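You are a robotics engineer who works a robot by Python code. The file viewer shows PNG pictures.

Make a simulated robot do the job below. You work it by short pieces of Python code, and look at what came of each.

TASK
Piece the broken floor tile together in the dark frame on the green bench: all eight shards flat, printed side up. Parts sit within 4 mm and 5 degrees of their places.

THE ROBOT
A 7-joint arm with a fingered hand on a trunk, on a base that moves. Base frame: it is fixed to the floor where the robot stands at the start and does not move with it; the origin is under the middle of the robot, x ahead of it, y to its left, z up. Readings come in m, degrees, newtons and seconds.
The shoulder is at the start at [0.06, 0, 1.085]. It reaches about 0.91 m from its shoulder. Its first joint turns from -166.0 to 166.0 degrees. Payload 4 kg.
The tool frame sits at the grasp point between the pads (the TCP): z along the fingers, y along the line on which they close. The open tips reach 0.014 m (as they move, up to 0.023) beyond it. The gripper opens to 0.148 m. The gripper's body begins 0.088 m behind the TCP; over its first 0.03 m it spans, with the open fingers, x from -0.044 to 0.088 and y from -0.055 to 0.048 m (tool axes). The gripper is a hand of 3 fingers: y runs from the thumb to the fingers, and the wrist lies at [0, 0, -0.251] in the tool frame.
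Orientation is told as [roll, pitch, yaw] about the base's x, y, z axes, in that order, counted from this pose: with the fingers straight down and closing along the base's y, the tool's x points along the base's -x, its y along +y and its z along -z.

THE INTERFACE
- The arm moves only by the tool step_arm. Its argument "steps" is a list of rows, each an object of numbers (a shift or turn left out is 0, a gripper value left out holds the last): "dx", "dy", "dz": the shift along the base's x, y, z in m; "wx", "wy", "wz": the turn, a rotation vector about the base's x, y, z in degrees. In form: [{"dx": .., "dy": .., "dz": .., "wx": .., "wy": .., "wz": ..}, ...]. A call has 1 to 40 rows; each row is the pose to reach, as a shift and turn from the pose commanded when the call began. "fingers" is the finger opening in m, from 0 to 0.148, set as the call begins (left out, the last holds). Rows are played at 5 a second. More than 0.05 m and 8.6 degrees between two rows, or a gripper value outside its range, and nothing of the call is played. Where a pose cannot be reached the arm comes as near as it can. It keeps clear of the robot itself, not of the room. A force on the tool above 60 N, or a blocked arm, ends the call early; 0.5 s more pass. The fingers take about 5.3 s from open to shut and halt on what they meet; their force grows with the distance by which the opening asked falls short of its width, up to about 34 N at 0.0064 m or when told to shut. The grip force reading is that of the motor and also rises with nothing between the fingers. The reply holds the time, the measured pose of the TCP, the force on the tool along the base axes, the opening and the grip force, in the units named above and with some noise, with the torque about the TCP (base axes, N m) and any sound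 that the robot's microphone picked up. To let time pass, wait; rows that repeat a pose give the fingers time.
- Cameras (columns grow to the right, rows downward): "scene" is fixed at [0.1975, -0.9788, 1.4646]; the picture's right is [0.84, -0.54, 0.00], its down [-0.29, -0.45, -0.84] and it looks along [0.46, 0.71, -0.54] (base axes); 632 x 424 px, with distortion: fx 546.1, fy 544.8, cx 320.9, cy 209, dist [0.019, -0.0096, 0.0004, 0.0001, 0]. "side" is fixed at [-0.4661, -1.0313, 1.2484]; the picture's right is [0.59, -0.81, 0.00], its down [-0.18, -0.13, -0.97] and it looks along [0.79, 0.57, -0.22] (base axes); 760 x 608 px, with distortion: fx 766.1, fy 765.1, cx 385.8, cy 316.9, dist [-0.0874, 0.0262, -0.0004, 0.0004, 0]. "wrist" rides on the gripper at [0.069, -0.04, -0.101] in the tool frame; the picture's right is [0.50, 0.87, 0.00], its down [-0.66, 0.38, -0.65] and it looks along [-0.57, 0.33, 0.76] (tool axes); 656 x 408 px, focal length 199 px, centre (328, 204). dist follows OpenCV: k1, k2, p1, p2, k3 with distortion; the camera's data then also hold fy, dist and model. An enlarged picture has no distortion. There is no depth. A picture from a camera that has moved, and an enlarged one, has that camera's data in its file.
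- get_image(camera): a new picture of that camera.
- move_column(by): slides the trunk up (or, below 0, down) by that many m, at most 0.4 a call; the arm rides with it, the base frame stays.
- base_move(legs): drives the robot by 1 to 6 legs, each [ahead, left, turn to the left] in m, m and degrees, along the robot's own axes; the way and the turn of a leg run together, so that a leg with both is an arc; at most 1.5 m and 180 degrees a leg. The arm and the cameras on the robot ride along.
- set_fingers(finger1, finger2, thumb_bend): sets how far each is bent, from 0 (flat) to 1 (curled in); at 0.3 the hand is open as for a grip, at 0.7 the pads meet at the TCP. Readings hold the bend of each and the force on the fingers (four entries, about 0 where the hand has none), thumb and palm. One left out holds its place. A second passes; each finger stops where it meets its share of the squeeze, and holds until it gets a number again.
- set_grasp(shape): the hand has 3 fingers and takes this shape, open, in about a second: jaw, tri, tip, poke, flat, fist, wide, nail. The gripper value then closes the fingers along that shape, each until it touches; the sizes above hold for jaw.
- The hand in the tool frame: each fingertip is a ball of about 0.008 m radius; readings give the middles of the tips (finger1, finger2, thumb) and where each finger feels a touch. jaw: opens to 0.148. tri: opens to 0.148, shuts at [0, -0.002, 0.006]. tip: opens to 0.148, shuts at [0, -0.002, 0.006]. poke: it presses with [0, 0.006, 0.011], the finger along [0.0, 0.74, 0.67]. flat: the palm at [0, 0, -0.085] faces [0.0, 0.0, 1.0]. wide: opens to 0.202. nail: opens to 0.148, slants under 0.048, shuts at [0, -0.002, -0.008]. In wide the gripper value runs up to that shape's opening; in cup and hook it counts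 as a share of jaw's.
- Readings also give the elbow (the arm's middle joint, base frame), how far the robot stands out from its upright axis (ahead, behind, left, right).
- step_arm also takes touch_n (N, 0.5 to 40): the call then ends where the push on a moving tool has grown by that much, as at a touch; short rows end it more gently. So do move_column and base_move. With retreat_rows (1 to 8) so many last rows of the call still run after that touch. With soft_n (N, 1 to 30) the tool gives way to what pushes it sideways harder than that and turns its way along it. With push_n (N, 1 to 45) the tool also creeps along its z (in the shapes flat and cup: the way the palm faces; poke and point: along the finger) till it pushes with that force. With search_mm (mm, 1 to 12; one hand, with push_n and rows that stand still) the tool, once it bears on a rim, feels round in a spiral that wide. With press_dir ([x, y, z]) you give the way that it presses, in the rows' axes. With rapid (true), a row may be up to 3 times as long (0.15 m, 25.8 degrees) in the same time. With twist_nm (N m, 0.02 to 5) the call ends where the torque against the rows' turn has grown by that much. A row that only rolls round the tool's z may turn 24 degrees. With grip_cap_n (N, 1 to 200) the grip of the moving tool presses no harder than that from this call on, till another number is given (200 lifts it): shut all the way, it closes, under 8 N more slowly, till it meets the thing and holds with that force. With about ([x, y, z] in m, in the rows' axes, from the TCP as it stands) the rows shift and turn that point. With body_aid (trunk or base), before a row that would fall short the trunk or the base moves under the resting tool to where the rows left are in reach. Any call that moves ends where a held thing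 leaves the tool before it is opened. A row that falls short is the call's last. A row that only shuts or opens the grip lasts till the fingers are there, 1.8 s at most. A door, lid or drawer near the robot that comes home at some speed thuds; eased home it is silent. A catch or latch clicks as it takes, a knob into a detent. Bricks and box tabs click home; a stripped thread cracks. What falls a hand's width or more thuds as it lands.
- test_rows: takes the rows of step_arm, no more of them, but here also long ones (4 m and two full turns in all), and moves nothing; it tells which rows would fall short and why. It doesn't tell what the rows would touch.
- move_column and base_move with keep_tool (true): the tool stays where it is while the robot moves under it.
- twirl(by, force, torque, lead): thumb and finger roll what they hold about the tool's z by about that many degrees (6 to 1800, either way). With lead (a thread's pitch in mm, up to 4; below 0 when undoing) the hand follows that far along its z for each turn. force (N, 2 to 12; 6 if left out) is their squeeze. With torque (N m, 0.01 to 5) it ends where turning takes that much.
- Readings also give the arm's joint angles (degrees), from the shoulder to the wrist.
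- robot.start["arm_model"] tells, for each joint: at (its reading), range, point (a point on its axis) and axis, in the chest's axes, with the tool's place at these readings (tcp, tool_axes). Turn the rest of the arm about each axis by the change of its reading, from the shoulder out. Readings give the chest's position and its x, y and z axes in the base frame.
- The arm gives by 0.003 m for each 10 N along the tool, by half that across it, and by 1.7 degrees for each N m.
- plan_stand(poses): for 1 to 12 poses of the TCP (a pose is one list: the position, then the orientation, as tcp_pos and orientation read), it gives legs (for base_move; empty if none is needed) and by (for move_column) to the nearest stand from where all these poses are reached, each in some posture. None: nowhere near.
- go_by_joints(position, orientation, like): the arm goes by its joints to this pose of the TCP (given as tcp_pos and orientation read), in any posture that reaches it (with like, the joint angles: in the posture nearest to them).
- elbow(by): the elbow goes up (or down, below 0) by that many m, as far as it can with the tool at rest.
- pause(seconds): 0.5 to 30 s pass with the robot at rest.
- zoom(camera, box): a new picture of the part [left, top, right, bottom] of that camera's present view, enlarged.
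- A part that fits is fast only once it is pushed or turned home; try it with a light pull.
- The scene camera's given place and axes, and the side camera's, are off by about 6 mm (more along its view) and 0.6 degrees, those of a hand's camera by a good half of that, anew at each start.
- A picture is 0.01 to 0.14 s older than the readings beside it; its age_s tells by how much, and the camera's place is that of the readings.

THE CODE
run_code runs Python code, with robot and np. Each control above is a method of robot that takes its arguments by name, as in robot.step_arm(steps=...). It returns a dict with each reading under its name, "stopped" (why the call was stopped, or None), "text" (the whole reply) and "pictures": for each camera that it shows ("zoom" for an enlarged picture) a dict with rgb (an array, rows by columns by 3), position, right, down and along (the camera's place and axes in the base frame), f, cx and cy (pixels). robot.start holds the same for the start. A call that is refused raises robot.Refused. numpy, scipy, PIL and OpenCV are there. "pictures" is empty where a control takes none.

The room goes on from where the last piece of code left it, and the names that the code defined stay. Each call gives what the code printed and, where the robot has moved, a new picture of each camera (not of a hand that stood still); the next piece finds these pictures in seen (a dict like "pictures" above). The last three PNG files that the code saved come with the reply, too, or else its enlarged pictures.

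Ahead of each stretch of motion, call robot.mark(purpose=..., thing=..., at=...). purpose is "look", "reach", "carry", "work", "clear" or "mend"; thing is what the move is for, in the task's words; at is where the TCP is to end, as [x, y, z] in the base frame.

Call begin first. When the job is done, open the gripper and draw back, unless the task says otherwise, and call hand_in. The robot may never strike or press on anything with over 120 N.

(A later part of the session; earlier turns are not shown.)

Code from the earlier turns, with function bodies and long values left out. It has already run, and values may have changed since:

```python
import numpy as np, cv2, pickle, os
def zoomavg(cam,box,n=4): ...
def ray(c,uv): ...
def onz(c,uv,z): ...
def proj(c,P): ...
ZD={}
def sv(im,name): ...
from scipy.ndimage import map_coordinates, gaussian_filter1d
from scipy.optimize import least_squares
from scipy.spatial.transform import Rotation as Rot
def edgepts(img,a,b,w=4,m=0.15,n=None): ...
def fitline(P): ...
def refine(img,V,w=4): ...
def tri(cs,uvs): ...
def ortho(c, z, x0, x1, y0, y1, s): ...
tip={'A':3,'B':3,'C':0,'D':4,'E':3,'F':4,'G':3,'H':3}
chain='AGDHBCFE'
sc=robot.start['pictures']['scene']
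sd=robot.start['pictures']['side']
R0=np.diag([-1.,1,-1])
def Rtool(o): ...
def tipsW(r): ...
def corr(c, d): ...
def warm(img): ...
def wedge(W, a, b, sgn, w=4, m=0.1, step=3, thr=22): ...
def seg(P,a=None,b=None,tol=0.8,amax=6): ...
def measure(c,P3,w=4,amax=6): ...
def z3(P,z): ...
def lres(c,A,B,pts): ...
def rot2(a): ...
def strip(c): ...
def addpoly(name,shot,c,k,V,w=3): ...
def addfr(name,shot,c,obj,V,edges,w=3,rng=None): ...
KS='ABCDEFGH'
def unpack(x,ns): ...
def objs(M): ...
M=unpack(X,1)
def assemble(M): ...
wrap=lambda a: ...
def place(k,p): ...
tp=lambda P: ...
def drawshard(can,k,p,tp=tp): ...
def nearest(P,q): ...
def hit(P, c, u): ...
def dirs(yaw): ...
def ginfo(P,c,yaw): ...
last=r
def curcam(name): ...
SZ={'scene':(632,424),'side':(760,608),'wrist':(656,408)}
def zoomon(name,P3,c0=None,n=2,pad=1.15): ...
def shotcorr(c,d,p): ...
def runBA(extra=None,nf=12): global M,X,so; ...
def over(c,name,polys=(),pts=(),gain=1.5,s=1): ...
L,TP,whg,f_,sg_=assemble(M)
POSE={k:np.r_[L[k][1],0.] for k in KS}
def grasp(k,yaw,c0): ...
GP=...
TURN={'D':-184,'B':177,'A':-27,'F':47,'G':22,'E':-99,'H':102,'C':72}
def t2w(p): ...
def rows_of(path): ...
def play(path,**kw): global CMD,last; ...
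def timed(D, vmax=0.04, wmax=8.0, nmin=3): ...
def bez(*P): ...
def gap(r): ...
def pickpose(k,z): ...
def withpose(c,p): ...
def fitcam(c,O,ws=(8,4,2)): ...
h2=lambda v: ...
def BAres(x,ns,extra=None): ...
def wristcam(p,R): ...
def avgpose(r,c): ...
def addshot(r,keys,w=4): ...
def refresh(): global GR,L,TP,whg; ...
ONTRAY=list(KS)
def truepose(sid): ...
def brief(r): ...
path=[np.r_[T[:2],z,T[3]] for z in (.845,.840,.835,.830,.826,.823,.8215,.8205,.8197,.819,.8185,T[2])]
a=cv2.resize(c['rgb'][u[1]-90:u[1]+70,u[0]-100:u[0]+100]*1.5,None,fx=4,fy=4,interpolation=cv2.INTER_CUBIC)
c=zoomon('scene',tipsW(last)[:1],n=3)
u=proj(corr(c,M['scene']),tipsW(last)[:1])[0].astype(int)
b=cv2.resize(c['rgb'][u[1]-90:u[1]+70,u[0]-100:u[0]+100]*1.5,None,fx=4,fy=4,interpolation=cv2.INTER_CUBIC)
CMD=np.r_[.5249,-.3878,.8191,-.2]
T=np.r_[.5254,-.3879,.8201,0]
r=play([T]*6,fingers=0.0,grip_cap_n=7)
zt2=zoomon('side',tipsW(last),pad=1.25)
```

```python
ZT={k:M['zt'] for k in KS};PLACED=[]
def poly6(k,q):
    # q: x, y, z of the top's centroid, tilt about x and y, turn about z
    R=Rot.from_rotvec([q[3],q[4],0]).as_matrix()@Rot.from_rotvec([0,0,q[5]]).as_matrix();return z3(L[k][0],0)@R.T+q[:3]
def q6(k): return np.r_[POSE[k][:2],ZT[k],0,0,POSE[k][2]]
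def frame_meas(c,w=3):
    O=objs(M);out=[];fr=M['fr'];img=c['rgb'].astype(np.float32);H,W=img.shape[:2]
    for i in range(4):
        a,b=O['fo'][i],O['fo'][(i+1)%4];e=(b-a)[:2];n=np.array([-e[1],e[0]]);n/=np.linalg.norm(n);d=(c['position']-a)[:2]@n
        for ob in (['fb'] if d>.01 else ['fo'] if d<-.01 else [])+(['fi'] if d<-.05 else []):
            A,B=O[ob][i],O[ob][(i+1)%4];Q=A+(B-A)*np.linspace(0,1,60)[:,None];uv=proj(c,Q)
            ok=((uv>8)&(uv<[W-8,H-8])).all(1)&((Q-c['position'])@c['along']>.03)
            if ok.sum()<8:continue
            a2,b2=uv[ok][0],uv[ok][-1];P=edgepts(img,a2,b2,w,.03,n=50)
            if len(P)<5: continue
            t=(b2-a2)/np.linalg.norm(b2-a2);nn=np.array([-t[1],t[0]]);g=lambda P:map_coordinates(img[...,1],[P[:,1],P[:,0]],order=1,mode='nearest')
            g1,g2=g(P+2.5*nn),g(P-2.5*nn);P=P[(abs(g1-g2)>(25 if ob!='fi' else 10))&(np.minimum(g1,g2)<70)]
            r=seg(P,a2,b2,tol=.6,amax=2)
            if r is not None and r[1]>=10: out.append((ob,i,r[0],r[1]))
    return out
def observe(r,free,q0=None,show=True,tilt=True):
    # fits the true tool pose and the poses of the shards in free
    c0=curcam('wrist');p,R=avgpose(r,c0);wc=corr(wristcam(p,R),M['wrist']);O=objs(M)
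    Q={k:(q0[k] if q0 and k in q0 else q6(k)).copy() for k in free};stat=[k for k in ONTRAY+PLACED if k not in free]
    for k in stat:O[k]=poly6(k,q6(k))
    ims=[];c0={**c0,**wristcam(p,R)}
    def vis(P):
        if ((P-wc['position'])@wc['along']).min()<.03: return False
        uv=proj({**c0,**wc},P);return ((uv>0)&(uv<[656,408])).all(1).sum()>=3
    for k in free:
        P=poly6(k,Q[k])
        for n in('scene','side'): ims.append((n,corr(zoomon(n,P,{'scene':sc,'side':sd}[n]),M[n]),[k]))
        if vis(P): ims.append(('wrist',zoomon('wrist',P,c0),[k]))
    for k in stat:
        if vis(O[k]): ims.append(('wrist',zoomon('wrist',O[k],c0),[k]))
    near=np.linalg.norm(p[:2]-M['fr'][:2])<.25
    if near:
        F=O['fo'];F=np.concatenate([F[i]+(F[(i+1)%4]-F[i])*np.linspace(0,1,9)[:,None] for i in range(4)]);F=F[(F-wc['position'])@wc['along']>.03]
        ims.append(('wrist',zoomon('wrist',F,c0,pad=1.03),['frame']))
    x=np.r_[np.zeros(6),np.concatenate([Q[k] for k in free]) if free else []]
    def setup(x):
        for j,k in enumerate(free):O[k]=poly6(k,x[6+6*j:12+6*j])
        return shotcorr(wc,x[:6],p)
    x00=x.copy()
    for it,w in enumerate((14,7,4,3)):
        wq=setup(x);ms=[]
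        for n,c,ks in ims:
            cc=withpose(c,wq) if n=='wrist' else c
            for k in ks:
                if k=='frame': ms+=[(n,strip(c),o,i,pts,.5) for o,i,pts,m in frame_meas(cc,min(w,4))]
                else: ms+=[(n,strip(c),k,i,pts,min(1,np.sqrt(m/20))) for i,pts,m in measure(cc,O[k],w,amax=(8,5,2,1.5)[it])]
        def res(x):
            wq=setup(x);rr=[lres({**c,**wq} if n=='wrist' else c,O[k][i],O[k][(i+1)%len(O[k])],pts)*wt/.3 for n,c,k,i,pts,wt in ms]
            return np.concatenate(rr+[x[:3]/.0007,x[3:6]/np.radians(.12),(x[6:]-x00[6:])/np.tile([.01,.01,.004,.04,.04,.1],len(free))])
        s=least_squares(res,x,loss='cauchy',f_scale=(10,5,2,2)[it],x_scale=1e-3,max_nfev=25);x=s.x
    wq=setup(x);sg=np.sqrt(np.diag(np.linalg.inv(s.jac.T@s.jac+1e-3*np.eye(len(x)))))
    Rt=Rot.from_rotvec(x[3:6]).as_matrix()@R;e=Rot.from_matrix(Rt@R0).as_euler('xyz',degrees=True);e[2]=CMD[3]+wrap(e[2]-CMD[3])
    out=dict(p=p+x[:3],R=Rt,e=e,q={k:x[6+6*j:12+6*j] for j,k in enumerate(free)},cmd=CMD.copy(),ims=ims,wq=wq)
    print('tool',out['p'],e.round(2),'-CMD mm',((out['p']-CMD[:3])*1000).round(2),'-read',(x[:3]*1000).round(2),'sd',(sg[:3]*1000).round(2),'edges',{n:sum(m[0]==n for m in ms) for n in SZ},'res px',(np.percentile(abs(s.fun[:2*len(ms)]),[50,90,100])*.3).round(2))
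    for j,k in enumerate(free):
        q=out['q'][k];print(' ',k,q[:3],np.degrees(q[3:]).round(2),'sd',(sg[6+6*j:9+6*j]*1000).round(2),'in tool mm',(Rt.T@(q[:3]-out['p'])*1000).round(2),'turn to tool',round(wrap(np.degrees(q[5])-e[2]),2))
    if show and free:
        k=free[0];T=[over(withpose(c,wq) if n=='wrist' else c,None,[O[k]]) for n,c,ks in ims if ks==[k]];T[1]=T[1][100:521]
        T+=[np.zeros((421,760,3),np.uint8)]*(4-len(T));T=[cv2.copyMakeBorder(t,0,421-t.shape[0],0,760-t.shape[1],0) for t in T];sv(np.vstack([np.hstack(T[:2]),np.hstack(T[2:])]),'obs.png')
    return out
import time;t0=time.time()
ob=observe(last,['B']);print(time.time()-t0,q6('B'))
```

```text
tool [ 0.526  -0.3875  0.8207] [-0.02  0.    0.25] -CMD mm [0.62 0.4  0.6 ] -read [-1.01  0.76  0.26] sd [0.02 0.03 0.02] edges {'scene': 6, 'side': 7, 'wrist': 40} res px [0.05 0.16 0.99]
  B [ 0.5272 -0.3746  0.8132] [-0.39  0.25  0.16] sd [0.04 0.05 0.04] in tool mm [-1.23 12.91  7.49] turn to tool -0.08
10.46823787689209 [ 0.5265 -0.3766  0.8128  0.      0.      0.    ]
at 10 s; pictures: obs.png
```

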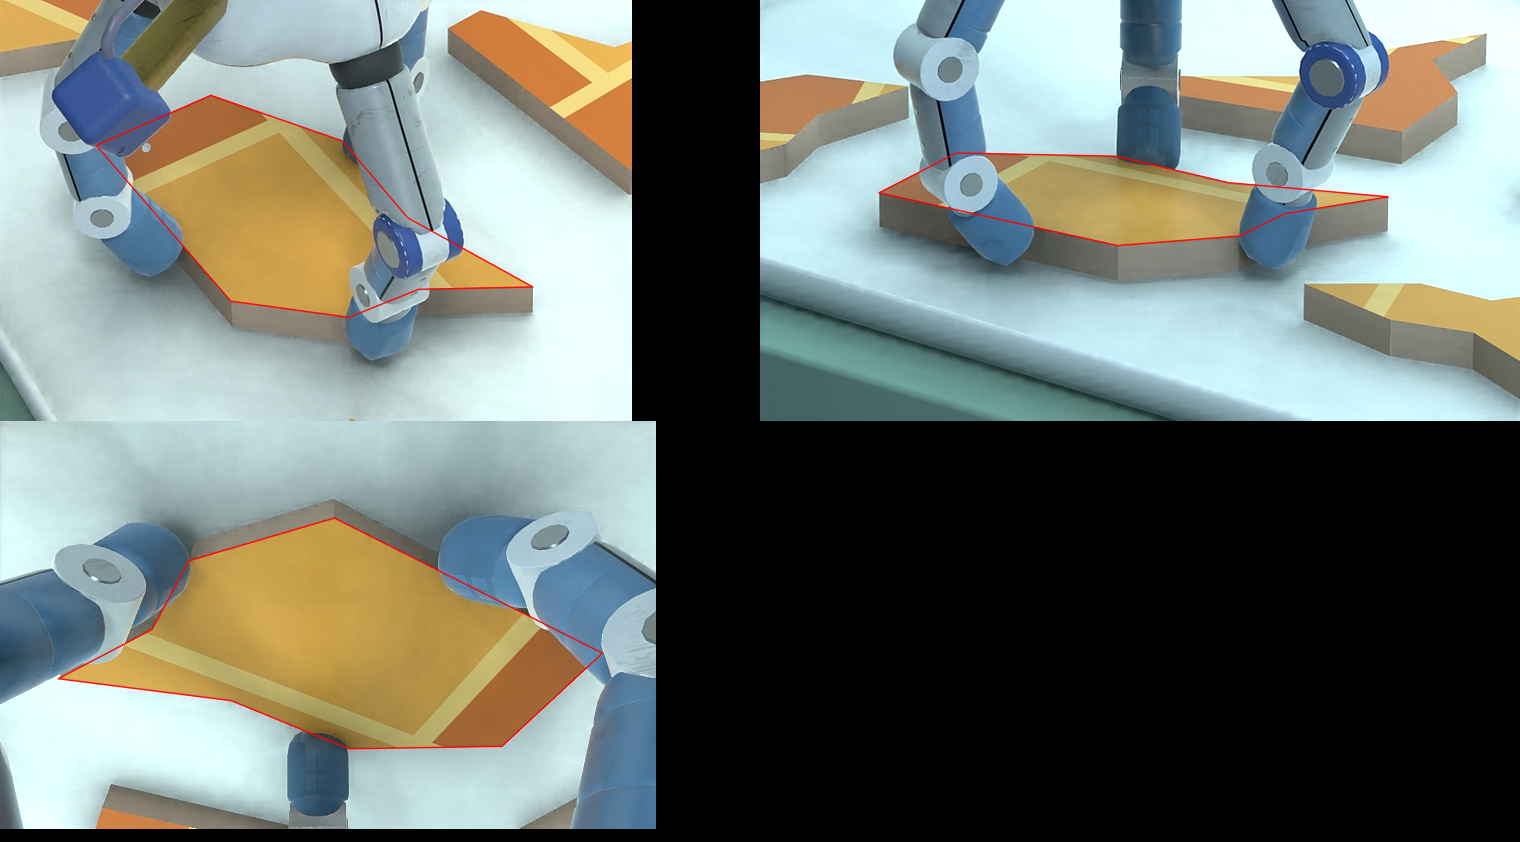

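```python
from scipy.optimize import linprog
outer=[('A',6,1),('G',6,1),('D',0,1),('D',7,0),('H',6,0),('B',7,0),('B',6,3),('C',3,3),('F',0,3),('E',7,3),('E',6,2),('A',7,2)]
def gaps(PS):
    fr=M['fr'];nrm=np.array([(0,1),(1,0),(0,-1),(-1,0)],float)@rot2(fr[2]+np.pi).T;Q={k:place(k,PS[k]) for k in PS};G={}
    for k,i,sd_ in outer:
        if k in Q: G[k+'w%d'%sd_]=np.array([(fr[6] if sd_%2==0 else fr[5])/2-(v-fr[:2])@nrm[sd_] for v in (Q[k][i],Q[k][(i+1)%len(Q[k])])])*1000
    for j,k in enumerate(chain):
        k2=chain[(j+1)%8]
        if k not in Q or k2 not in Q: continue
        P=Q[k];P2=Q[k2];r=[]
        for s in range(3):
            a,b=P[(tip[k]+s)%len(P)],P[(tip[k]+s+1)%len(P)];e=(b-a)/np.linalg.norm(b-a);n=np.array([-e[1],e[0]])
            for v in (P2[(tip[k2]-s)%len(P2)],P2[(tip[k2]-s-1)%len(P2)]): r.append((v-a)@n*1000)
        G[k+k2]=np.array(r)
    return G
def layout(ww=.7):
    PS={k:(POSE[k].copy() if k in PLACED else t2w(TP[k])) for k in KS};fk=[k for k in KS if k not in PLACED]
    def f(x):
        G=gaps({**PS,**{k:PS[k]+x[3*j:3*j+3]*[.001,.001,.02] for j,k in enumerate(fk)}})
        return np.concatenate([G[n]/(ww if n[1]=='w' else 1) for n in G if n[0] in fk or n[1] in fk])
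    s=least_squares(lambda x:np.exp(-2.5*f(x)),np.zeros(3*len(fk)))
    return {**PS,**{k:PS[k]+s.x[3*j:3*j+3]*[.001,.001,.02] for j,k in enumerate(fk)}}
def showgaps(PS,k=None): print({n:(round(float(g.min()),2),round(float(g.max()),2)) for n,g in gaps(PS).items() if k is None or k in n})
TG=layout();showgaps(TG)
for k in KS: d=TG[k]-t2w(TP[k]);print(k,TG[k],(d[:2]*1000).round(2),np.degrees(d[2]).round(2))
```

```text
{'Aw1': (0.9, 0.96), 'Gw1': (0.75, 0.78), 'Dw1': (0.82, 0.86), 'Dw0': (0.81, 0.89), 'Hw0': (0.8, 0.83), 'Bw0': (0.8, 0.81), 'Bw3': (0.82, 0.95), 'Cw3': (0.79, 0.8), 'Fw3': (0.79, 0.88), 'Ew3': (1.46, 1.48), 'Ew2': (0.71, 0.78), 'Aw2': (0.76, 0.82), 'AG': (1.12, 1.32), 'GD': (1.09, 1.3), 'DH': (1.18, 1.31), 'HB': (1.14, 1.33), 'BC': (1.17, 1.27), 'CF': (1.15, 1.28), 'FE': (1.02, 1.3), 'EA': (1.15, 1.35)}
A [0.6453 0.1112 5.8159] [-0.57  0.61] 0.02
B [ 0.726  -0.0172  3.0864] [ 0.58 -0.61] 0.07
C [0.7335 0.0432 7.5365] [ 0.73 -0.09] 0.01
D [ 0.6301 -0.0112  3.0767] [-0.68 -0.54] -0.03
E [0.708  0.1203 4.5507] [0.07 0.66] -0.01
F [0.7345 0.089  7.1092] [0.68 0.51] -0.04
G [0.6286 0.059  0.3797] [-0.75  0.06] 0.01
H [ 0.6773 -0.0275  1.7761] [-0.06 -0.58] -0.01
at 10 s; pictures: none, as the robot has not moved
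```

```python
def toolfor(k,ob,tg,ztop,turn=0):
    # commanded pose that brings the held shard to tg with its top at ztop
    q=ob['q'][k];da=turn+wrap(np.degrees(tg[2]-q[5])-turn);p=tg[:2]+rot2(np.radians(da))@(ob['p'][:2]-q[:2])
    return ob['cmd']+np.r_[p-ob['p'][:2],ztop-q[2],da]
def arc(A,B,h,up=.014,dn=.006):
    t=np.linspace(0,1,40)[:,None];A1=A+[0,0,up,0];B1=B+[0,0,dn,0];zc=h+(h-(A1[2]+B1[2])/2)/15
    a=np.r_[A[:2],zc,A[3]];b=np.r_[B[:2],zc,B[3]]
    return np.r_[A+(A1-A)*t,bez(A1,a,a,b,b,B1),B1+(B-B1)*t]
def carry(k,T,h=.872):
    lift=[CMD+[0,0,d,0] for d in(.003,.009,.018)]
    path=np.r_[lift,timed(arc(lift[-1],T,h,.002,.004),vmax=.04,wmax=8.3)]
    t=robot.test_rows(steps=rows_of(path))['text'];print(len(path),t.split('\n')[0])
    assert 'every row is in reach' in t,t
    robot.mark(purpose='carry',thing=NAME[k],at=[float(T[0]),float(T[1]),float(T[2]-.006)])
    r=play(path);brief(r);return r
NAME={k:'shard %d'%(i+1) for i,k in enumerate('BDAFGEHC')}
def predict(k,ob):
    d=CMD-ob['cmd'];q=ob['q'][k].copy();R=rot2(np.radians(d[3]));q[:2]=ob['p'][:2]+d[:2]+R@(q[:2]-ob['p'][:2]);q[2]+=d[2];q[3:5]=R@q[3:5];q[5]+=np.radians(d[3]);return {k:q}
def err(k,ob):
    q=ob['q'][k];print('  off target mm',((q[:2]-TG[k][:2])*1000).round(2),'deg',round(wrap(np.degrees(q[5]-TG[k][2])),2));showgaps({**{j:POSE[j] for j in PLACED},k:q[[0,1,5]]},k)
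k='B';ONTRAY.remove(k)
T=toolfor(k,ob,TG[k],.8115+.016,TURN[k]);print(T)
carry(k,T);print(last['joint angles'])
ob=observe(last,[k],predict(k,ob));err(k,ob)
```

```text
[   0.7273   -0.0047    0.8344 -183.3233]
29 every row is in reach
{'stopped': 'stopped in row 5: the held thing left the tool; the commanded pose is now the measured one', 't': 10.9, 'tcp_pos': [0.5272, -0.3852, 0.8489], 'orientation': [0.0, -0.1, -0.7], 'contact_force': [0.4, 0.0, -0.6], 'finger_gap': 0.0424, 'gripper_force': 0.1, 'finger forces': [0.0, 0.1, 0.0, 0.0, 0.0, 0.1], 'fingertips': [[0.0242, 0.0137, 0.0064], [-0.0245, 0.0141, 0.0062], [-0.0008, -0.0304, 0.0061]]} [ 0.5254 -0.3879  0.8201  0.    ] []
[-4.8, 31.2, -30.2, 123.7, 29.5, 32.1, -136.7]
tool [ 0.5267 -0.3855  0.8482] [-0.   -0.04 -0.73] -CMD mm [ 1.34  2.38 28.14] -read [-0.08  0.23 -0.06] sd [0.02 0.03 0.02] edges {'scene': 8, 'side': 8, 'wrist': 42} res px [0.09 0.2  0.33]
  B [ 0.5253 -0.3708  0.8129] [-0.03  0.04  1.13] sd [0.04 0.04 0.03] in tool mm [ 1.69 14.69 35.3 ] turn to tool 1.85
  off target mm [-200.76 -353.65] deg -175.71
{'Bw0': (-252.25, -249.32), 'Bw3': (253.58, 259.48)}
at 12 s; pictures: scene, wrist, side, obs.png
```

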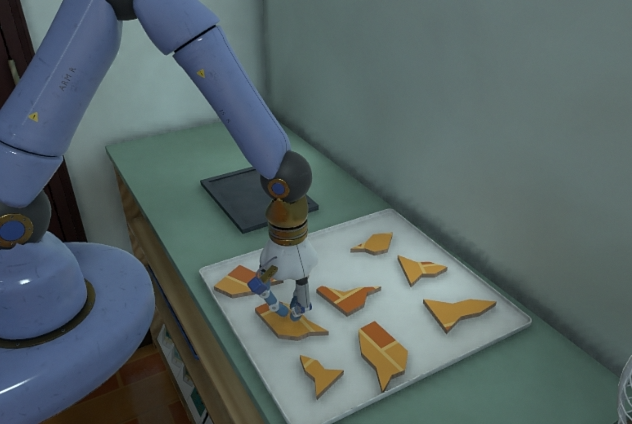

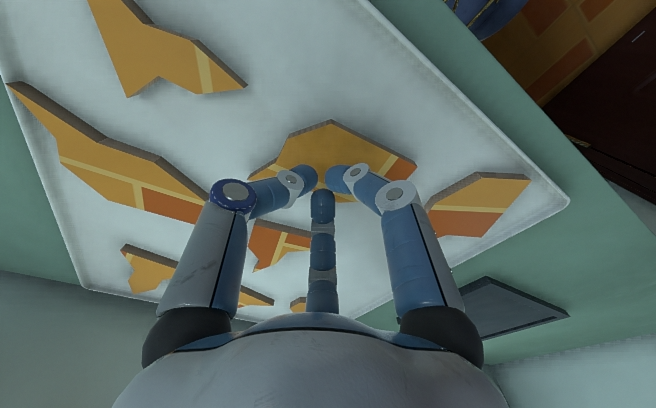

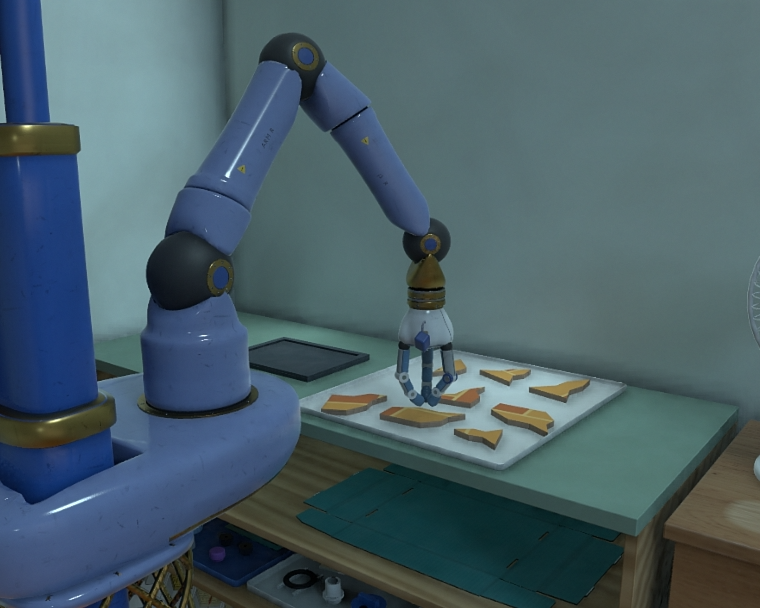

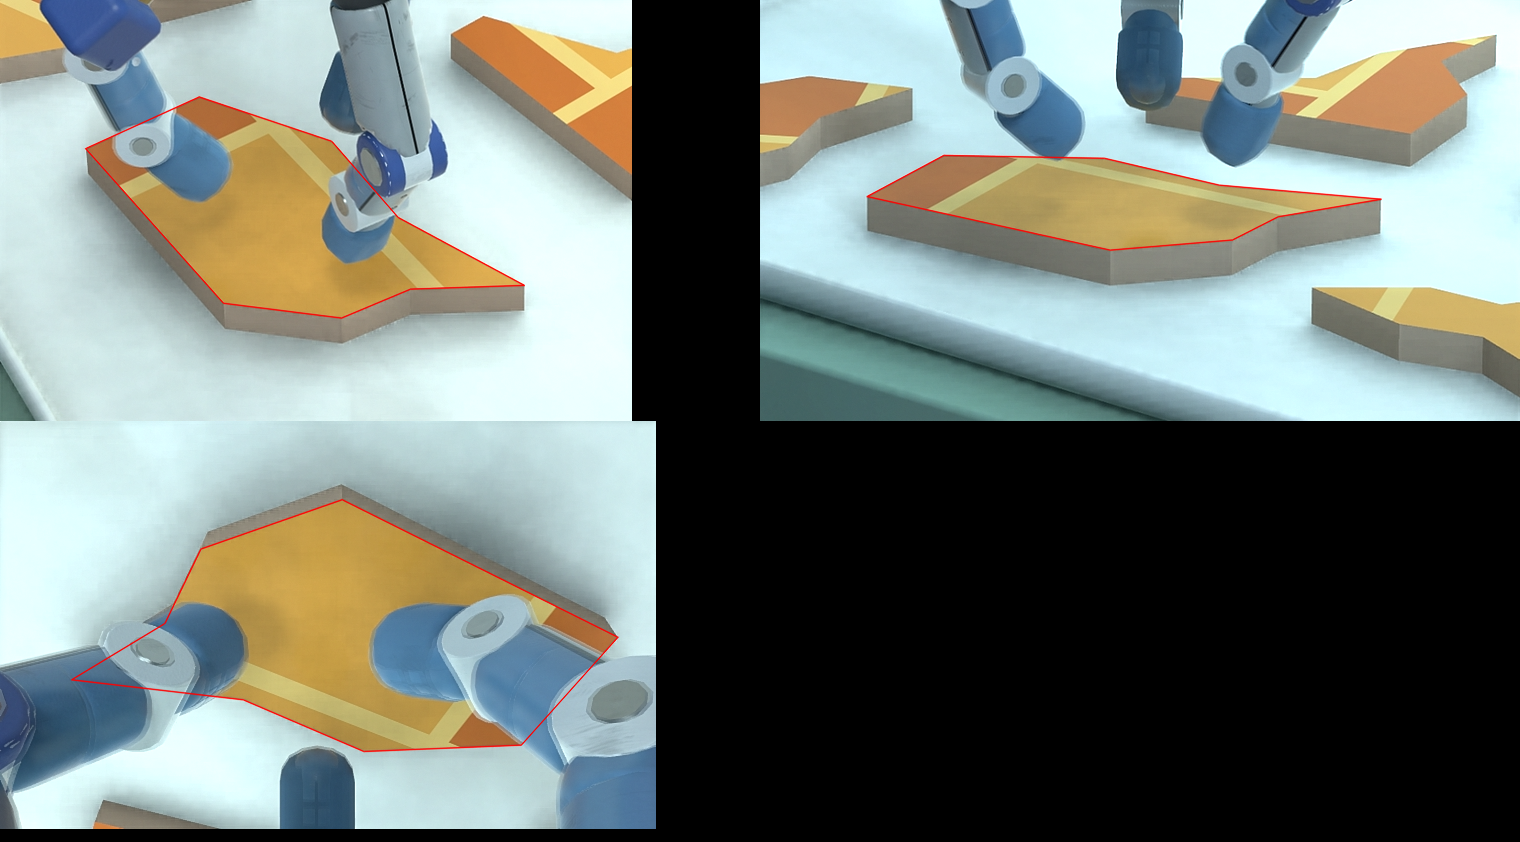

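```python
ONTRAY.append('B');POSE['B']=ob['q']['B'][[0,1,5]]
CMD=np.r_[ob['p'],ob['e'][2]]
RB=.0065
def gap(r): return float(2*(r-.0078))
from scipy.optimize import minimize
def fneed(g):
    o=g['o'];a=np.radians(g['yaw']+np.array([150,30,-90])+o[:,1]);C=o[:,3:];best=(99,None)
    xs=np.arange(-.05,.05,.0005);Xg,Yg=np.meshgrid(xs,xs);Pg=np.c_[Xg.ravel(),Yg.ravel()]
    bary=np.linalg.solve(np.r_[C.T,[[1,1,1]]],np.c_[Pg,np.ones(len(Pg))].T).T;D=C[None]-Pg[:,None];F=bary*np.linalg.norm(D,axis=2)
    ok=(F.min(1)>.45*F.max(1));an=abs(wrap(np.degrees(np.arctan2(D[...,1],D[...,0])-a))).max(1)
    return an[ok].min() if ok.any() else 99
for k in KS:
    print(k);c0=GP[k][1]
    for dy in range(-12,25,3):
        g=grasp(k,GP[k][0]+dy,c0);print('  ',g['yaw'],(g['c']*1000).round(1),round(g['r']*1000,1),g['o'][:,0],g['o'][:,1].round(0),g['o'][:,2].round(0),g['b'].round(2),round(fneed(g)))
c=zoomon('side',np.array([ob['p']-[0,0,.0]]),n=3);c2=zoomon('scene',np.array([ob['p']]),n=3)
sv(np.hstack([cv2.resize(c['rgb'][180:420,240:520]*1.5,None,fx=3,fy=3,interpolation=cv2.INTER_CUBIC),cv2.resize(c2['rgb'][70:310,176:436]*1.5,None,fx=3,fy=3,interpolation=cv2.INTER_CUBIC)]),'s1.png')
```

```text
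6.6] 47.9 [7. 0. 5.] [-46. -18. -29.] [ 0. 14.  4.] [0.09 0.42 0.48] 36
   14 [-14.8   6.7] 49.3 [6. 0. 5.] [-23. -21. -32.] [ 0. 11.  1.] [0.1  0.41 0.49] 29
B
   -12 [-5.9 -4.7] 43.8 [6. 1. 5.] [ 44. -19. -31.] [28.  6.  6.] [0.3  0.43 0.27] 17
   -9 [-4.7 -8.2] 43.3 [6. 1. 5.] [ 41. -22. -34.] [34.  8.  2.] [0.35 0.43 0.22] 15
   -6 [ -3.4 -10.8] 42.9 [6. 1. 4.] [ 38. -25. -13.] [38.  9.  0.] [0.38 0.44 0.18] 15
   -3 [ -2.3 -11.3] 42.7 [6. 1. 4.] [ 35. -28.  -0.] [36.  7.  2.] [0.38 0.44 0.18] 15
   0 [ -1.1 -11.5] 42.6 [6. 1. 4.] [ 32. -31.  -3.] [34.  5.  5.] [0.4  0.43 0.17] 16
   3 [  0.1 -11.7] 42.6 [6. 1. 4.] [ 29. -34.  -6.] [32.  4.  9.] [0.41 0.42 0.17] 15
   6 [  1.2 -11.9] 42.8 [6. 1. 4.] [ 26. -37.  -9.] [30.  2. 10.] [0.42 0.41 0.17] 19
   9 [  2.4 -12.1] 43.1 [6. 1. 4.] [ 23. -40. -12.] [28.  0.  7.] [0.43 0.41 0.16] 22
   12 [  3.6 -12.4] 43.4 [6. 0. 4.] [ 20. -31. -15.] [25.  0.  3.] [0.45 0.41 0.14] 16
   15 [  4.7 -13.8] 43.8 [6. 0. 3.] [ 17. -29. -46.] [22.  0.  4.] [0.47 0.42 0.11] 24
   18 [  6. -16.] 44.4 [6. 0. 3.] [ 14. -34. -49.] [18.  0.  8.] [0.48 0.45 0.07] 29
   21 [  7.3 -18.4] 45.2 [6. 0. 3.] [ 11. -39. -52.] [13.  0. 12.] [0.49 0.48 0.04] 34
   24 [  8.7 -20.8] 46.1 [6. 0. 3.] [  8. -44. -55.] [ 8.  0. 15.] [0.49 0.51 0.  ] 39
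C
   -2 [ 0.6 -9.5] 23.8 [5. 2. 3.] [44. 26. 19.] [10.  8. 26.] [0.55 0.41 0.04] 41
   1 [ 1.  -9.7] 23.1 [5. 2. 3.] [41. 23. 16.] [ 8.  7. 28.] [0.56 0.43 0.01] 37
   4 [ 1.3 -9.8] 22.6 [5. 2. 3.] [38. 20. 13.] [ 7.  6. 29.] [ 0.57  0.44 -0.01] 33
   7 [  1.7 -10. ] 22.1 [5. 2. 3.] [35. 17. 10.] [ 5.  6. 31.] [ 0.57  0.46 -0.03] 29
   10 [  2.  -10.1] 21.7 [5. 2. 3.] [32. 14.  7.] [ 4.  5. 32.] [ 0.57  0.48 -0.06] 26
   13 [  2.3 -10.2] 21.4 [5. 2. 3.] [29. 11.  4.] [ 3.  4. 31.] [ 0.57  0.51 -0.08] 22
   16 [  2.5 -10. ] 21.5 [4. 1. 3.] [-14. -46.   1.] [ 3.  4. 29.] [ 0.47  0.56 -0.03] 31
   19 [ 3.1 -9.4] 21.9 [4. 1. 3.] [-17. -49.  -2.] [ 3.  6. 27.] [0.46 0.54 0.  ] 35
   22 [ 3.6 -8.7] 22.5 [4. 1. 3.] [-20. -52.  -5.] [ 4.  8. 26.] [0.46 0.52 0.03] 38
   25 [ 4.1 -8. ] 23.1 [4. 1. 3.] [-23. -55.  -8.] [ 4.  9. 24.] [0.46 0.49 0.05] 42
   28 [ 4.7 -7.3] 23.9 [4. 1. 3.] [-26. -58. -11.] [ 5.  9. 21.] [0.46 0.47 0.08] 45
   31 [ 5.4 -6.5] 24.8 [4. 1. 3.] [-29. -61. -14.] [ 5.  7. 19.] [0.46 0.44 0.09] 48
   34 [ 6.1 -5.6] 25.8 [4. 1. 3.] [-32. -64. -17.] [ 6.  5. 17.] [0.47 0.42 0.11] 51
D
   -267 [ -7.8 -18.8] 47.6 [3. 6. 0.] [56. 27. -1.] [15.  6.  8.] [0.03 0.51 0.46] 33
   -264 [ -6.6 -16.7] 46.4 [3. 6. 0.] [53. 24. -4.] [11.  6. 12.] [0.05 0.48 0.46] 30
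   -261 [ -5.4 -14.6] 45.4 [3. 6. 0.] [50. 21. -7.] [ 6.  5. 17.] [0.08 0.46 0.46] 27
   -258 [ -4.3 -12.7] 44.5 [3. 6. 0.] [ 47.  18. -10.] [ 2.  5. 21.] [0.12 0.43 0.45] 23
   -255 [ -3.7 -12.4] 44.3 [2. 6. 0.] [  8.  15. -13.] [ 5.  3. 23.] [0.13 0.43 0.44] 4
   -252 [ -3.1 -12.3] 44.2 [2. 6. 0.] [  5.  12. -16.] [ 8.  1. 25.] [0.13 0.43 0.44] 0
   -249 [ -2.4 -12.2] 44.3 [2. 5. 0.] [  2.  12. -19.] [11.  0. 28.] [0.14 0.42 0.44] 2
   -246 [ -1.6 -12.3] 44.3 [2. 5. 0.] [ -1.  27. -22.] [11.  0. 30.] [0.15 0.42 0.43] 8
   -243 [ -0.5 -12.7] 44.1 [2. 5. 0.] [ -4.  35. -25.] [ 7.  1. 31.] [0.16 0.43 0.42] 14
   -240 [  0.7 -13.3] 43.9 [2. 5. 0.] [ -7.  32. -28.] [ 4.  4. 33.] [0.15 0.44 0.41] 13
   -237 [  1.8 -13.8] 43.9 [2. 5. 0.] [-10.  29. -31.] [ 0.  6. 34.] [0.14 0.45 0.41] 14
   -234 [  3.  -13.4] 44.0 [1. 5. 0.] [ 18.  26. -34.] [ 0.  8. 37.] [0.14 0.45 0.41] 14
   -231 [  4.  -10.8] 44.2 [1. 5. 0.] [ 34.  23. -37.] [ 2.  8. 41.] [0.18 0.44 0.39] 15
E
   12 [-3.8 -5.6] 33.8 [6. 1. 5.] [26. 41. -7.] [41. 13. 13.] [0.33 0.46 0.21] 29
   15 [-3.5 -6.4] 33.3 [6. 1. 5.] [ 23.  38. -10.] [38. 15. 11.] [0.34 0.47 0.19] 26
   18 [-3.2 -7.1] 32.9 [6. 1. 5.] [ 20.  35. -13.] [36. 15.  9.] [0.34 0.49 0.17] 22
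   21 [-2.8 -7.8] 32.6 [6. 1. 5.] [ 17.  32. -16.] [33. 14.  7.] [0.34 0.5  0.15] 19
   24 [-2.5 -8.5] 32.3 [6. 1. 5.] [ 14.  29. -19.] [31. 13.  5.] [0.34 0.52 0.14] 15
   27 [-2.2 -9.2] 32.2 [6. 1. 5.] [ 11.  26. -22.] [28. 12.  3.] [0.34 0.54 0.12] 11
   30 [-1.8 -9.9] 32.1 [6. 1. 5.] [  8.  23. -25.] [26. 10.  2.] [0.33 0.56 0.11] 7
   33 [ -1.5 -10.6] 32.2 [6. 1. 4.] [  5.  20. -26.] [23.  9.  0.] [0.32 0.58 0.1 ] 7
   36 [ -1.3 -11.2] 32.2 [6. 1. 4.] [  2.  17. -15.] [21.  8.  0.] [0.3 0.6 0.1] 2
   39 [ -1.3 -11.6] 32.1 [6. 1. 4.] [-1. 14. -5.] [19.  6.  0.] [0.28 0.62 0.1 ] 4
   42 [ -1.5 -11.8] 32.0 [6. 1. 4.] [-4. 11.  2.] [17.  5.  0.] [0.25 0.64 0.11] 4
   45 [ -1.6 -12. ] 32.0 [6. 0. 4.] [ -7. -40.  -1.] [15.  3.  2.] [0.16 0.62 0.21] 23
   48 [ -1.4 -11.1] 32.6 [6. 0. 4.] [-10. -43.  -4.] [14.  5.  4.] [0.17 0.59 0.24] 26
F
   -72 [-4.5 -2.1] 33.5 [5. 0. 2.] [38. -7.  7.] [ 5. 15.  6.] [0.38 0.36 0.26] 22
   -69 [-4.4 -2.8] 33.1 [5. 0. 2.] [ 35. -10.   4.] [ 7. 16.  8.] [0.4  0.35 0.25] 17
   -66 [-4.3 -3.6] 32.8 [5. 0. 2.] [ 32. -13.   1.] [ 9. 18. 10.] [0.41 0.34 0.24] 14
   -63 [-4.2 -4.3] 32.6 [5. 0. 2.] [ 29. -16.  -2.] [11. 19.  8.] [0.43 0.33 0.24] 10
   -60 [-4.2 -5.1] 32.5 [5. 0. 2.] [ 26. -19.  -5.] [13. 20.  5.] [0.44 0.33 0.22] 6
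   -57 [-4.1 -5.8] 32.5 [5. 0. 2.] [ 23. -22.  -8.] [14. 21.  3.] [0.46 0.33 0.21] 7
   -54 [-4.  -6.5] 32.5 [5. 0. 2.] [ 20. -25. -11.] [15. 22.  1.] [0.47 0.33 0.2 ] 10
   -51 [-3.7 -7.2] 32.7 [5. 0. 1.] [ 17. -28.   1.] [13. 24.  0.] [0.48 0.33 0.19] 9
   -48 [-2.8 -7.3] 32.8 [5. 0. 1.] [ 14. -31.  20.] [12. 26.  0.] [0.47 0.33 0.2 ] 6
   -45 [-1.  -6.9] 32.8 [5. 0. 1.] [ 11. -34.  33.] [12. 29.  1.] [0.46 0.31 0.23] 10
   -42 [ 1.  -6.4] 32.9 [5. 0. 1.] [  8. -37.  30.] [13. 29.  5.] [0.46 0.28 0.26] 11
   -39 [ 3.1 -5.8] 33.1 [5. 0. 1.] [  5. -40.  27.] [13. 25.  8.] [0.46 0.24 0.3 ] 15
   -36 [ 5.2 -5.2] 33.4 [5. 0. 1.] [  2. -43.  24.] [13. 22. 11.] [0.47 0.2  0.33] 19
G
   -13 [-4.8  5.8] 31.1 [6. 1. 5.] [20. 41. 31.] [33. 10.  7.] [0.15 0.42 0.42] 38
   -10 [-5.2  5.6] 30.2 [6. 1. 5.] [17. 38. 28.] [35. 12.  6.] [0.14 0.43 0.43] 35
   -7 [-5.6  5.5] 29.4 [6. 1. 5.] [14. 35. 25.] [37. 12.  5.] [0.13 0.44 0.44] 32
   -4 [-6.   5.4] 28.8 [6. 1. 5.] [11. 32. 22.] [39. 11.  3.] [0.11 0.44 0.45] 28
   -1 [-6.2  4.7] 28.7 [6. 1. 4.] [  8.  29. -31.] [41.  9.  4.] [0.18 0.38 0.44] 14
   2 [-6.3  3.9] 28.7 [6. 1. 4.] [  5.  26. -34.] [43.  8.  6.] [0.19 0.39 0.42] 14
   5 [-6.4  3.1] 28.9 [6. 1. 4.] [  2.  23. -37.] [44.  7.  8.] [0.2 0.4 0.4] 16
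   8 [-6.5  2.2] 29.1 [6. 1. 4.] [ -1.  20. -40.] [42.  7.  9.] [0.21 0.41 0.39] 20
   11 [-6.6  1.4] 29.4 [6. 1. 4.] [ -4.  17. -43.] [39.  6. 11.] [0.21 0.42 0.37] 24
   14 [-6.7  0.5] 29.8 [6. 1. 4.] [ -7.  14. -46.] [37.  5. 11.] [0.22 0.43 0.35] 28
   17 [-6.8 -0.4] 30.3 [6. 1. 4.] [-10.  11. -49.] [35.  4. 10.] [0.22 0.45 0.34] 31
   20 [-6.9 -1.4] 31.0 [6. 1. 4.] [-13.   8. -52.] [32.  2.  8.] [0.21 0.46 0.32] 35
   23 [-6.8 -2.4] 31.9 [6. 0. 4.] [-16. -29. -55.] [29.  3.  5.] [0.19 0.46 0.35] 43
H
   -117 [-18.5   5. ] 30.7 [0. 5. 6.] [11. 13. 14.] [ 3. 12. 35.] [ 0.71  0.47 -0.17] 16
   -114 [-18.4   5. ] 30.4 [0. 5. 6.] [ 8. 10. 11.] [ 4. 11. 37.] [ 0.69  0.5  -0.19] 13
   -111 [-18.4   5. ] 30.1 [0. 5. 6.] [5. 7. 8.] [ 6.  9. 39.] [ 0.66  0.54 -0.2 ] 9
   -108 [-18.3   5. ] 30.0 [0. 5. 6.] [2. 4. 5.] [ 7.  7. 40.] [ 0.63  0.57 -0.21] 5
   -105 [-18.3   5. ] 29.9 [0. 5. 6.] [-1.  1.  2.] [ 9.  6. 41.] [ 0.6   0.61 -0.21] 1
   -102 [-18.3   5. ] 30.0 [0. 5. 6.] [-4. -2. -1.] [10.  4. 39.] [ 0.57  0.64 -0.21] 3
   -99 [-18.2   5. ] 30.1 [0. 5. 6.] [-7. -5. -4.] [12.  2. 37.] [ 0.53  0.66 -0.2 ] 7
   -96 [-18.1   4.6] 30.5 [0. 4. 6.] [-10. -40.  -7.] [13.  3. 36.] [ 0.47  0.64 -0.11] 26
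   -93 [-17.8   3.9] 31.1 [0. 4. 6.] [-13. -43. -10.] [14.  5. 33.] [ 0.45  0.64 -0.09] 30
   -90 [-17.6   3.2] 31.9 [0. 4. 6.] [-16. -46. -13.] [15.  7. 31.] [ 0.44  0.63 -0.06] 33
   -87 [-17.3   2.4] 32.8 [0. 4. 6.] [-19. -49. -16.] [17. 10. 28.] [ 0.42  0.61 -0.04] 36
   -84 [-17.    1.6] 33.8 [0. 4. 6.] [-22. -52. -19.] [18. 12. 26.] [ 0.41  0.6  -0.01] 40
   -81 [-16.8   0.8] 35.0 [0. 4. 6.] [-25. -55. -22.] [19. 14. 23.] [0.41 0.58 0.01] 43
at 12 s; pictures: s1.png
```

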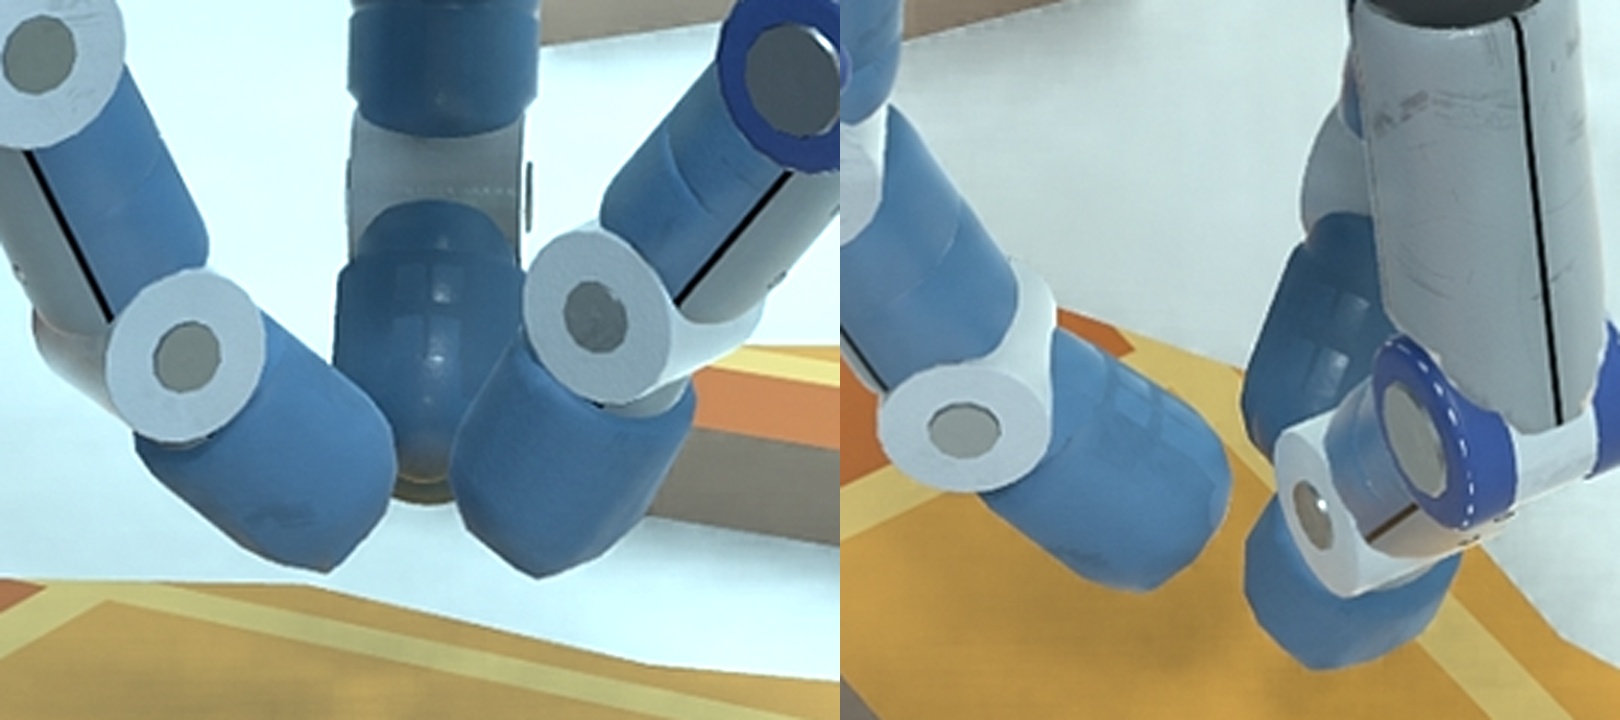

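```python
GP['B']=(0,(-1,-11));GR={k:grasp(k,*GP[k]) for k in GP};GR['B']['c']=np.array([-.0012,-.0133])
T=pickpose('B',.8186);print(T)
robot.mark(purpose='mend',thing=NAME['B'],at=[float(v) for v in T[:3]])
H=np.r_[T[:2],.836,T[3]]
path=[CMD+(H-CMD)*s for s in np.linspace(0,1,14)[1:]]+[np.r_[T[:2],z,T[3]] for z in (.834,)]
r=play(path,fingers=.085,grip_cap_n=200);brief(r)
assert r['finger_gap']>.082
r=play([np.r_[T[:2],z,T[3]] for z in (.829,.824,.821,.8195,T[2],T[2])]);print(r['text'])
ob=observe(last,['B'])
```

```text
[ 0.5243 -0.3841  0.8186  1.1264]
{'stopped': None, 't': 15.3, 'tcp_pos': [0.5252, -0.3832, 0.8344], 'orientation': [0.0, 0.0, 1.0], 'contact_force': [-0.4, 0.3, 0.0], 'finger_gap': 0.0844, 'gripper_force': 0.2, 'finger forces': [0.1, 0.0, 0.1, 0.0, 0.1, 0.1], 'fingertips': [[0.0447, 0.0251, 0.0064], [-0.0445, 0.0246, 0.0065], [-0.0001, -0.0499, 0.006]]} [ 0.5243 -0.3841  0.834   1.1264] []
t: 16.6
tcp_pos: [0.5246, -0.3835, 0.819]
orientation: [0.1, 0.0, 1.0]
contact_force: [0.2, -0.3, 0.4]
wrist_torque: [0.06, 0.02, -0.02]
finger_gap: 0.0843
gripper_force: 0.1
shape: jaw
bend: [0.47, 0.47, 0.48]
finger forces: [0.5, 0.1, 0.0, 0.1, 0.2, 0.1]
fingertips: [[0.0447, 0.0251, 0.0064], [-0.0445, 0.0246, 0.0065], [-0.0001, -0.0499, 0.006]]
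touch: [[0.0446, 0.0257, 0.0145], -, -]
joint angles: [-1.1, 34.8, -25.6, 124.1, 32.2, 27.6, -140.6]
elbow: [0.3969, -0.2608, 1.3423]
joints allow a turn about the tool's z of: [340.0, -120.0]
trunk travel left (down, up): [-0.52, 0.07]
robot x, y, heading: [0.1147, -0.2499, 0.1]
stands out: [0.481, 0.336, 0.318, 0.314]
chest position: [0.1171, -0.2494, 1.085]
chest axes: [[1.0, -0.0033, 0.0], [0.0033, 1.0, 0.0], [0.0, 0.0, 1.0]]
tool [ 0.5245 -0.3837  0.8194] [0.01 0.   0.83] -CMD mm [0.15 0.39 0.81] -read [0.01 0.33 0.71] sd [0.02 0.03 0.02] edges {'scene': 7, 'side': 8, 'wrist': 38} res px [0.05 0.13 0.26]
  B [ 0.5253 -0.3708  0.8129] [ 0.02 -0.03  1.1 ] sd [0.04 0.04 0.03] in tool mm [-1.02 12.93  6.56] turn to tool 0.27
at 17 s; pictures: scene, wrist, side, obs.png
```

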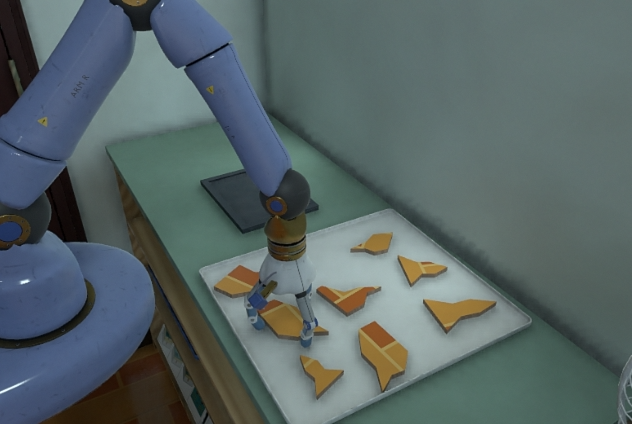

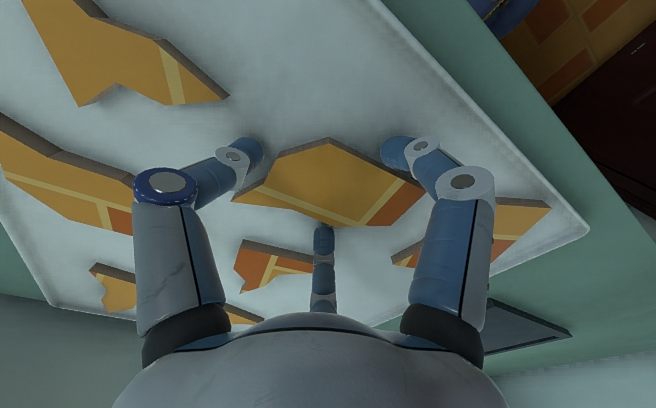

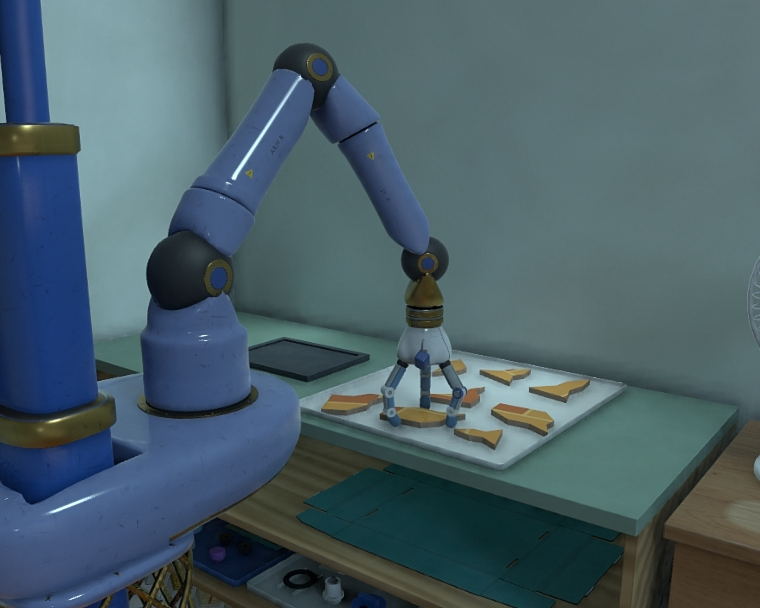

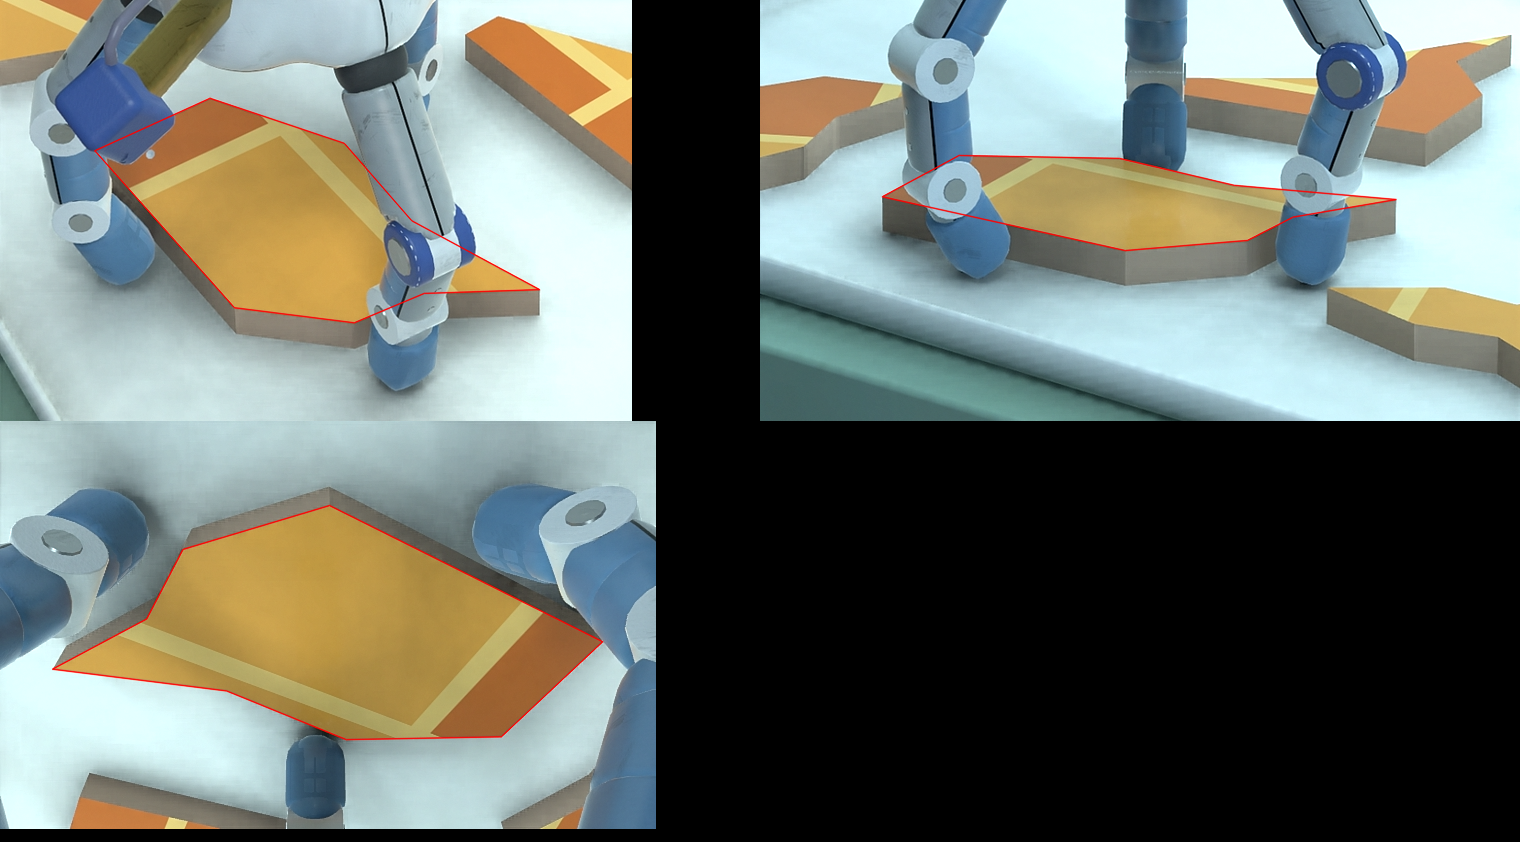

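```python
T=CMD+[0,-.0004,-.0007,0]
r=play([T]*9,fingers=0.060,grip_cap_n=7,push_n=3);print(r['text'])
ob=observe(last,['B'])
```

```text
t: 19.0
tcp_pos: [0.5241, -0.383, 0.8188]
orientation: [0.1, 0.0, 1.0]
contact_force: [0.3, 0.2, 4.0]
mean force: [-0.74, 0.65, 2.81]
wrist_torque: [0.1, 0.03, -0.05]
finger_gap: 0.0662
gripper_force: 7.1
shape: jaw
bend: [0.52, 0.52, 0.52]
finger forces: [7.8, 7.3, 0.1, 0.1, 4.3, 0.0]
fingertips: [[0.0365, 0.0205, 0.0066], [-0.0354, 0.0212, 0.0055], [-0.0004, -0.0403, 0.0058]]
touch: [[0.0335, 0.0219, 0.0089], [-0.0316, 0.0208, 0.0081], [0.0, -0.0337, 0.0059]]
joint angles: [-0.9, 34.9, -25.4, 124.0, 32.2, 27.6, -140.7]
elbow: [0.3962, -0.2596, 1.3411]
joints allow a turn about the tool's z of: [340.0, -120.0]
trunk travel left (down, up): [-0.52, 0.07]
robot x, y, heading: [0.1147, -0.2499, 0.1]
stands out: [0.478, 0.336, 0.318, 0.314]
chest position: [0.117, -0.2494, 1.085]
chest axes: [[1.0, -0.0034, 0.0001], [0.0034, 1.0, -0.0001], [-0.0001, 0.0001, 1.0]]
tool [ 0.5243 -0.3842  0.8188] [0.09 0.04 0.82] -CMD mm [-0.07  0.33  0.87] -read [ 0.45 -0.43 -0.29] sd [0.02 0.03 0.02] edges {'scene': 6, 'side': 7, 'wrist': 39} res px [0.06 0.14 0.45]
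  B [ 0.5252 -0.3698  0.8129] [-0.08 -0.02  1.17] sd [0.04 0.05 0.04] in tool mm [-1.15 14.38  5.88] turn to tool 0.35
at 19 s; pictures: scene, wrist, side, obs.png
```

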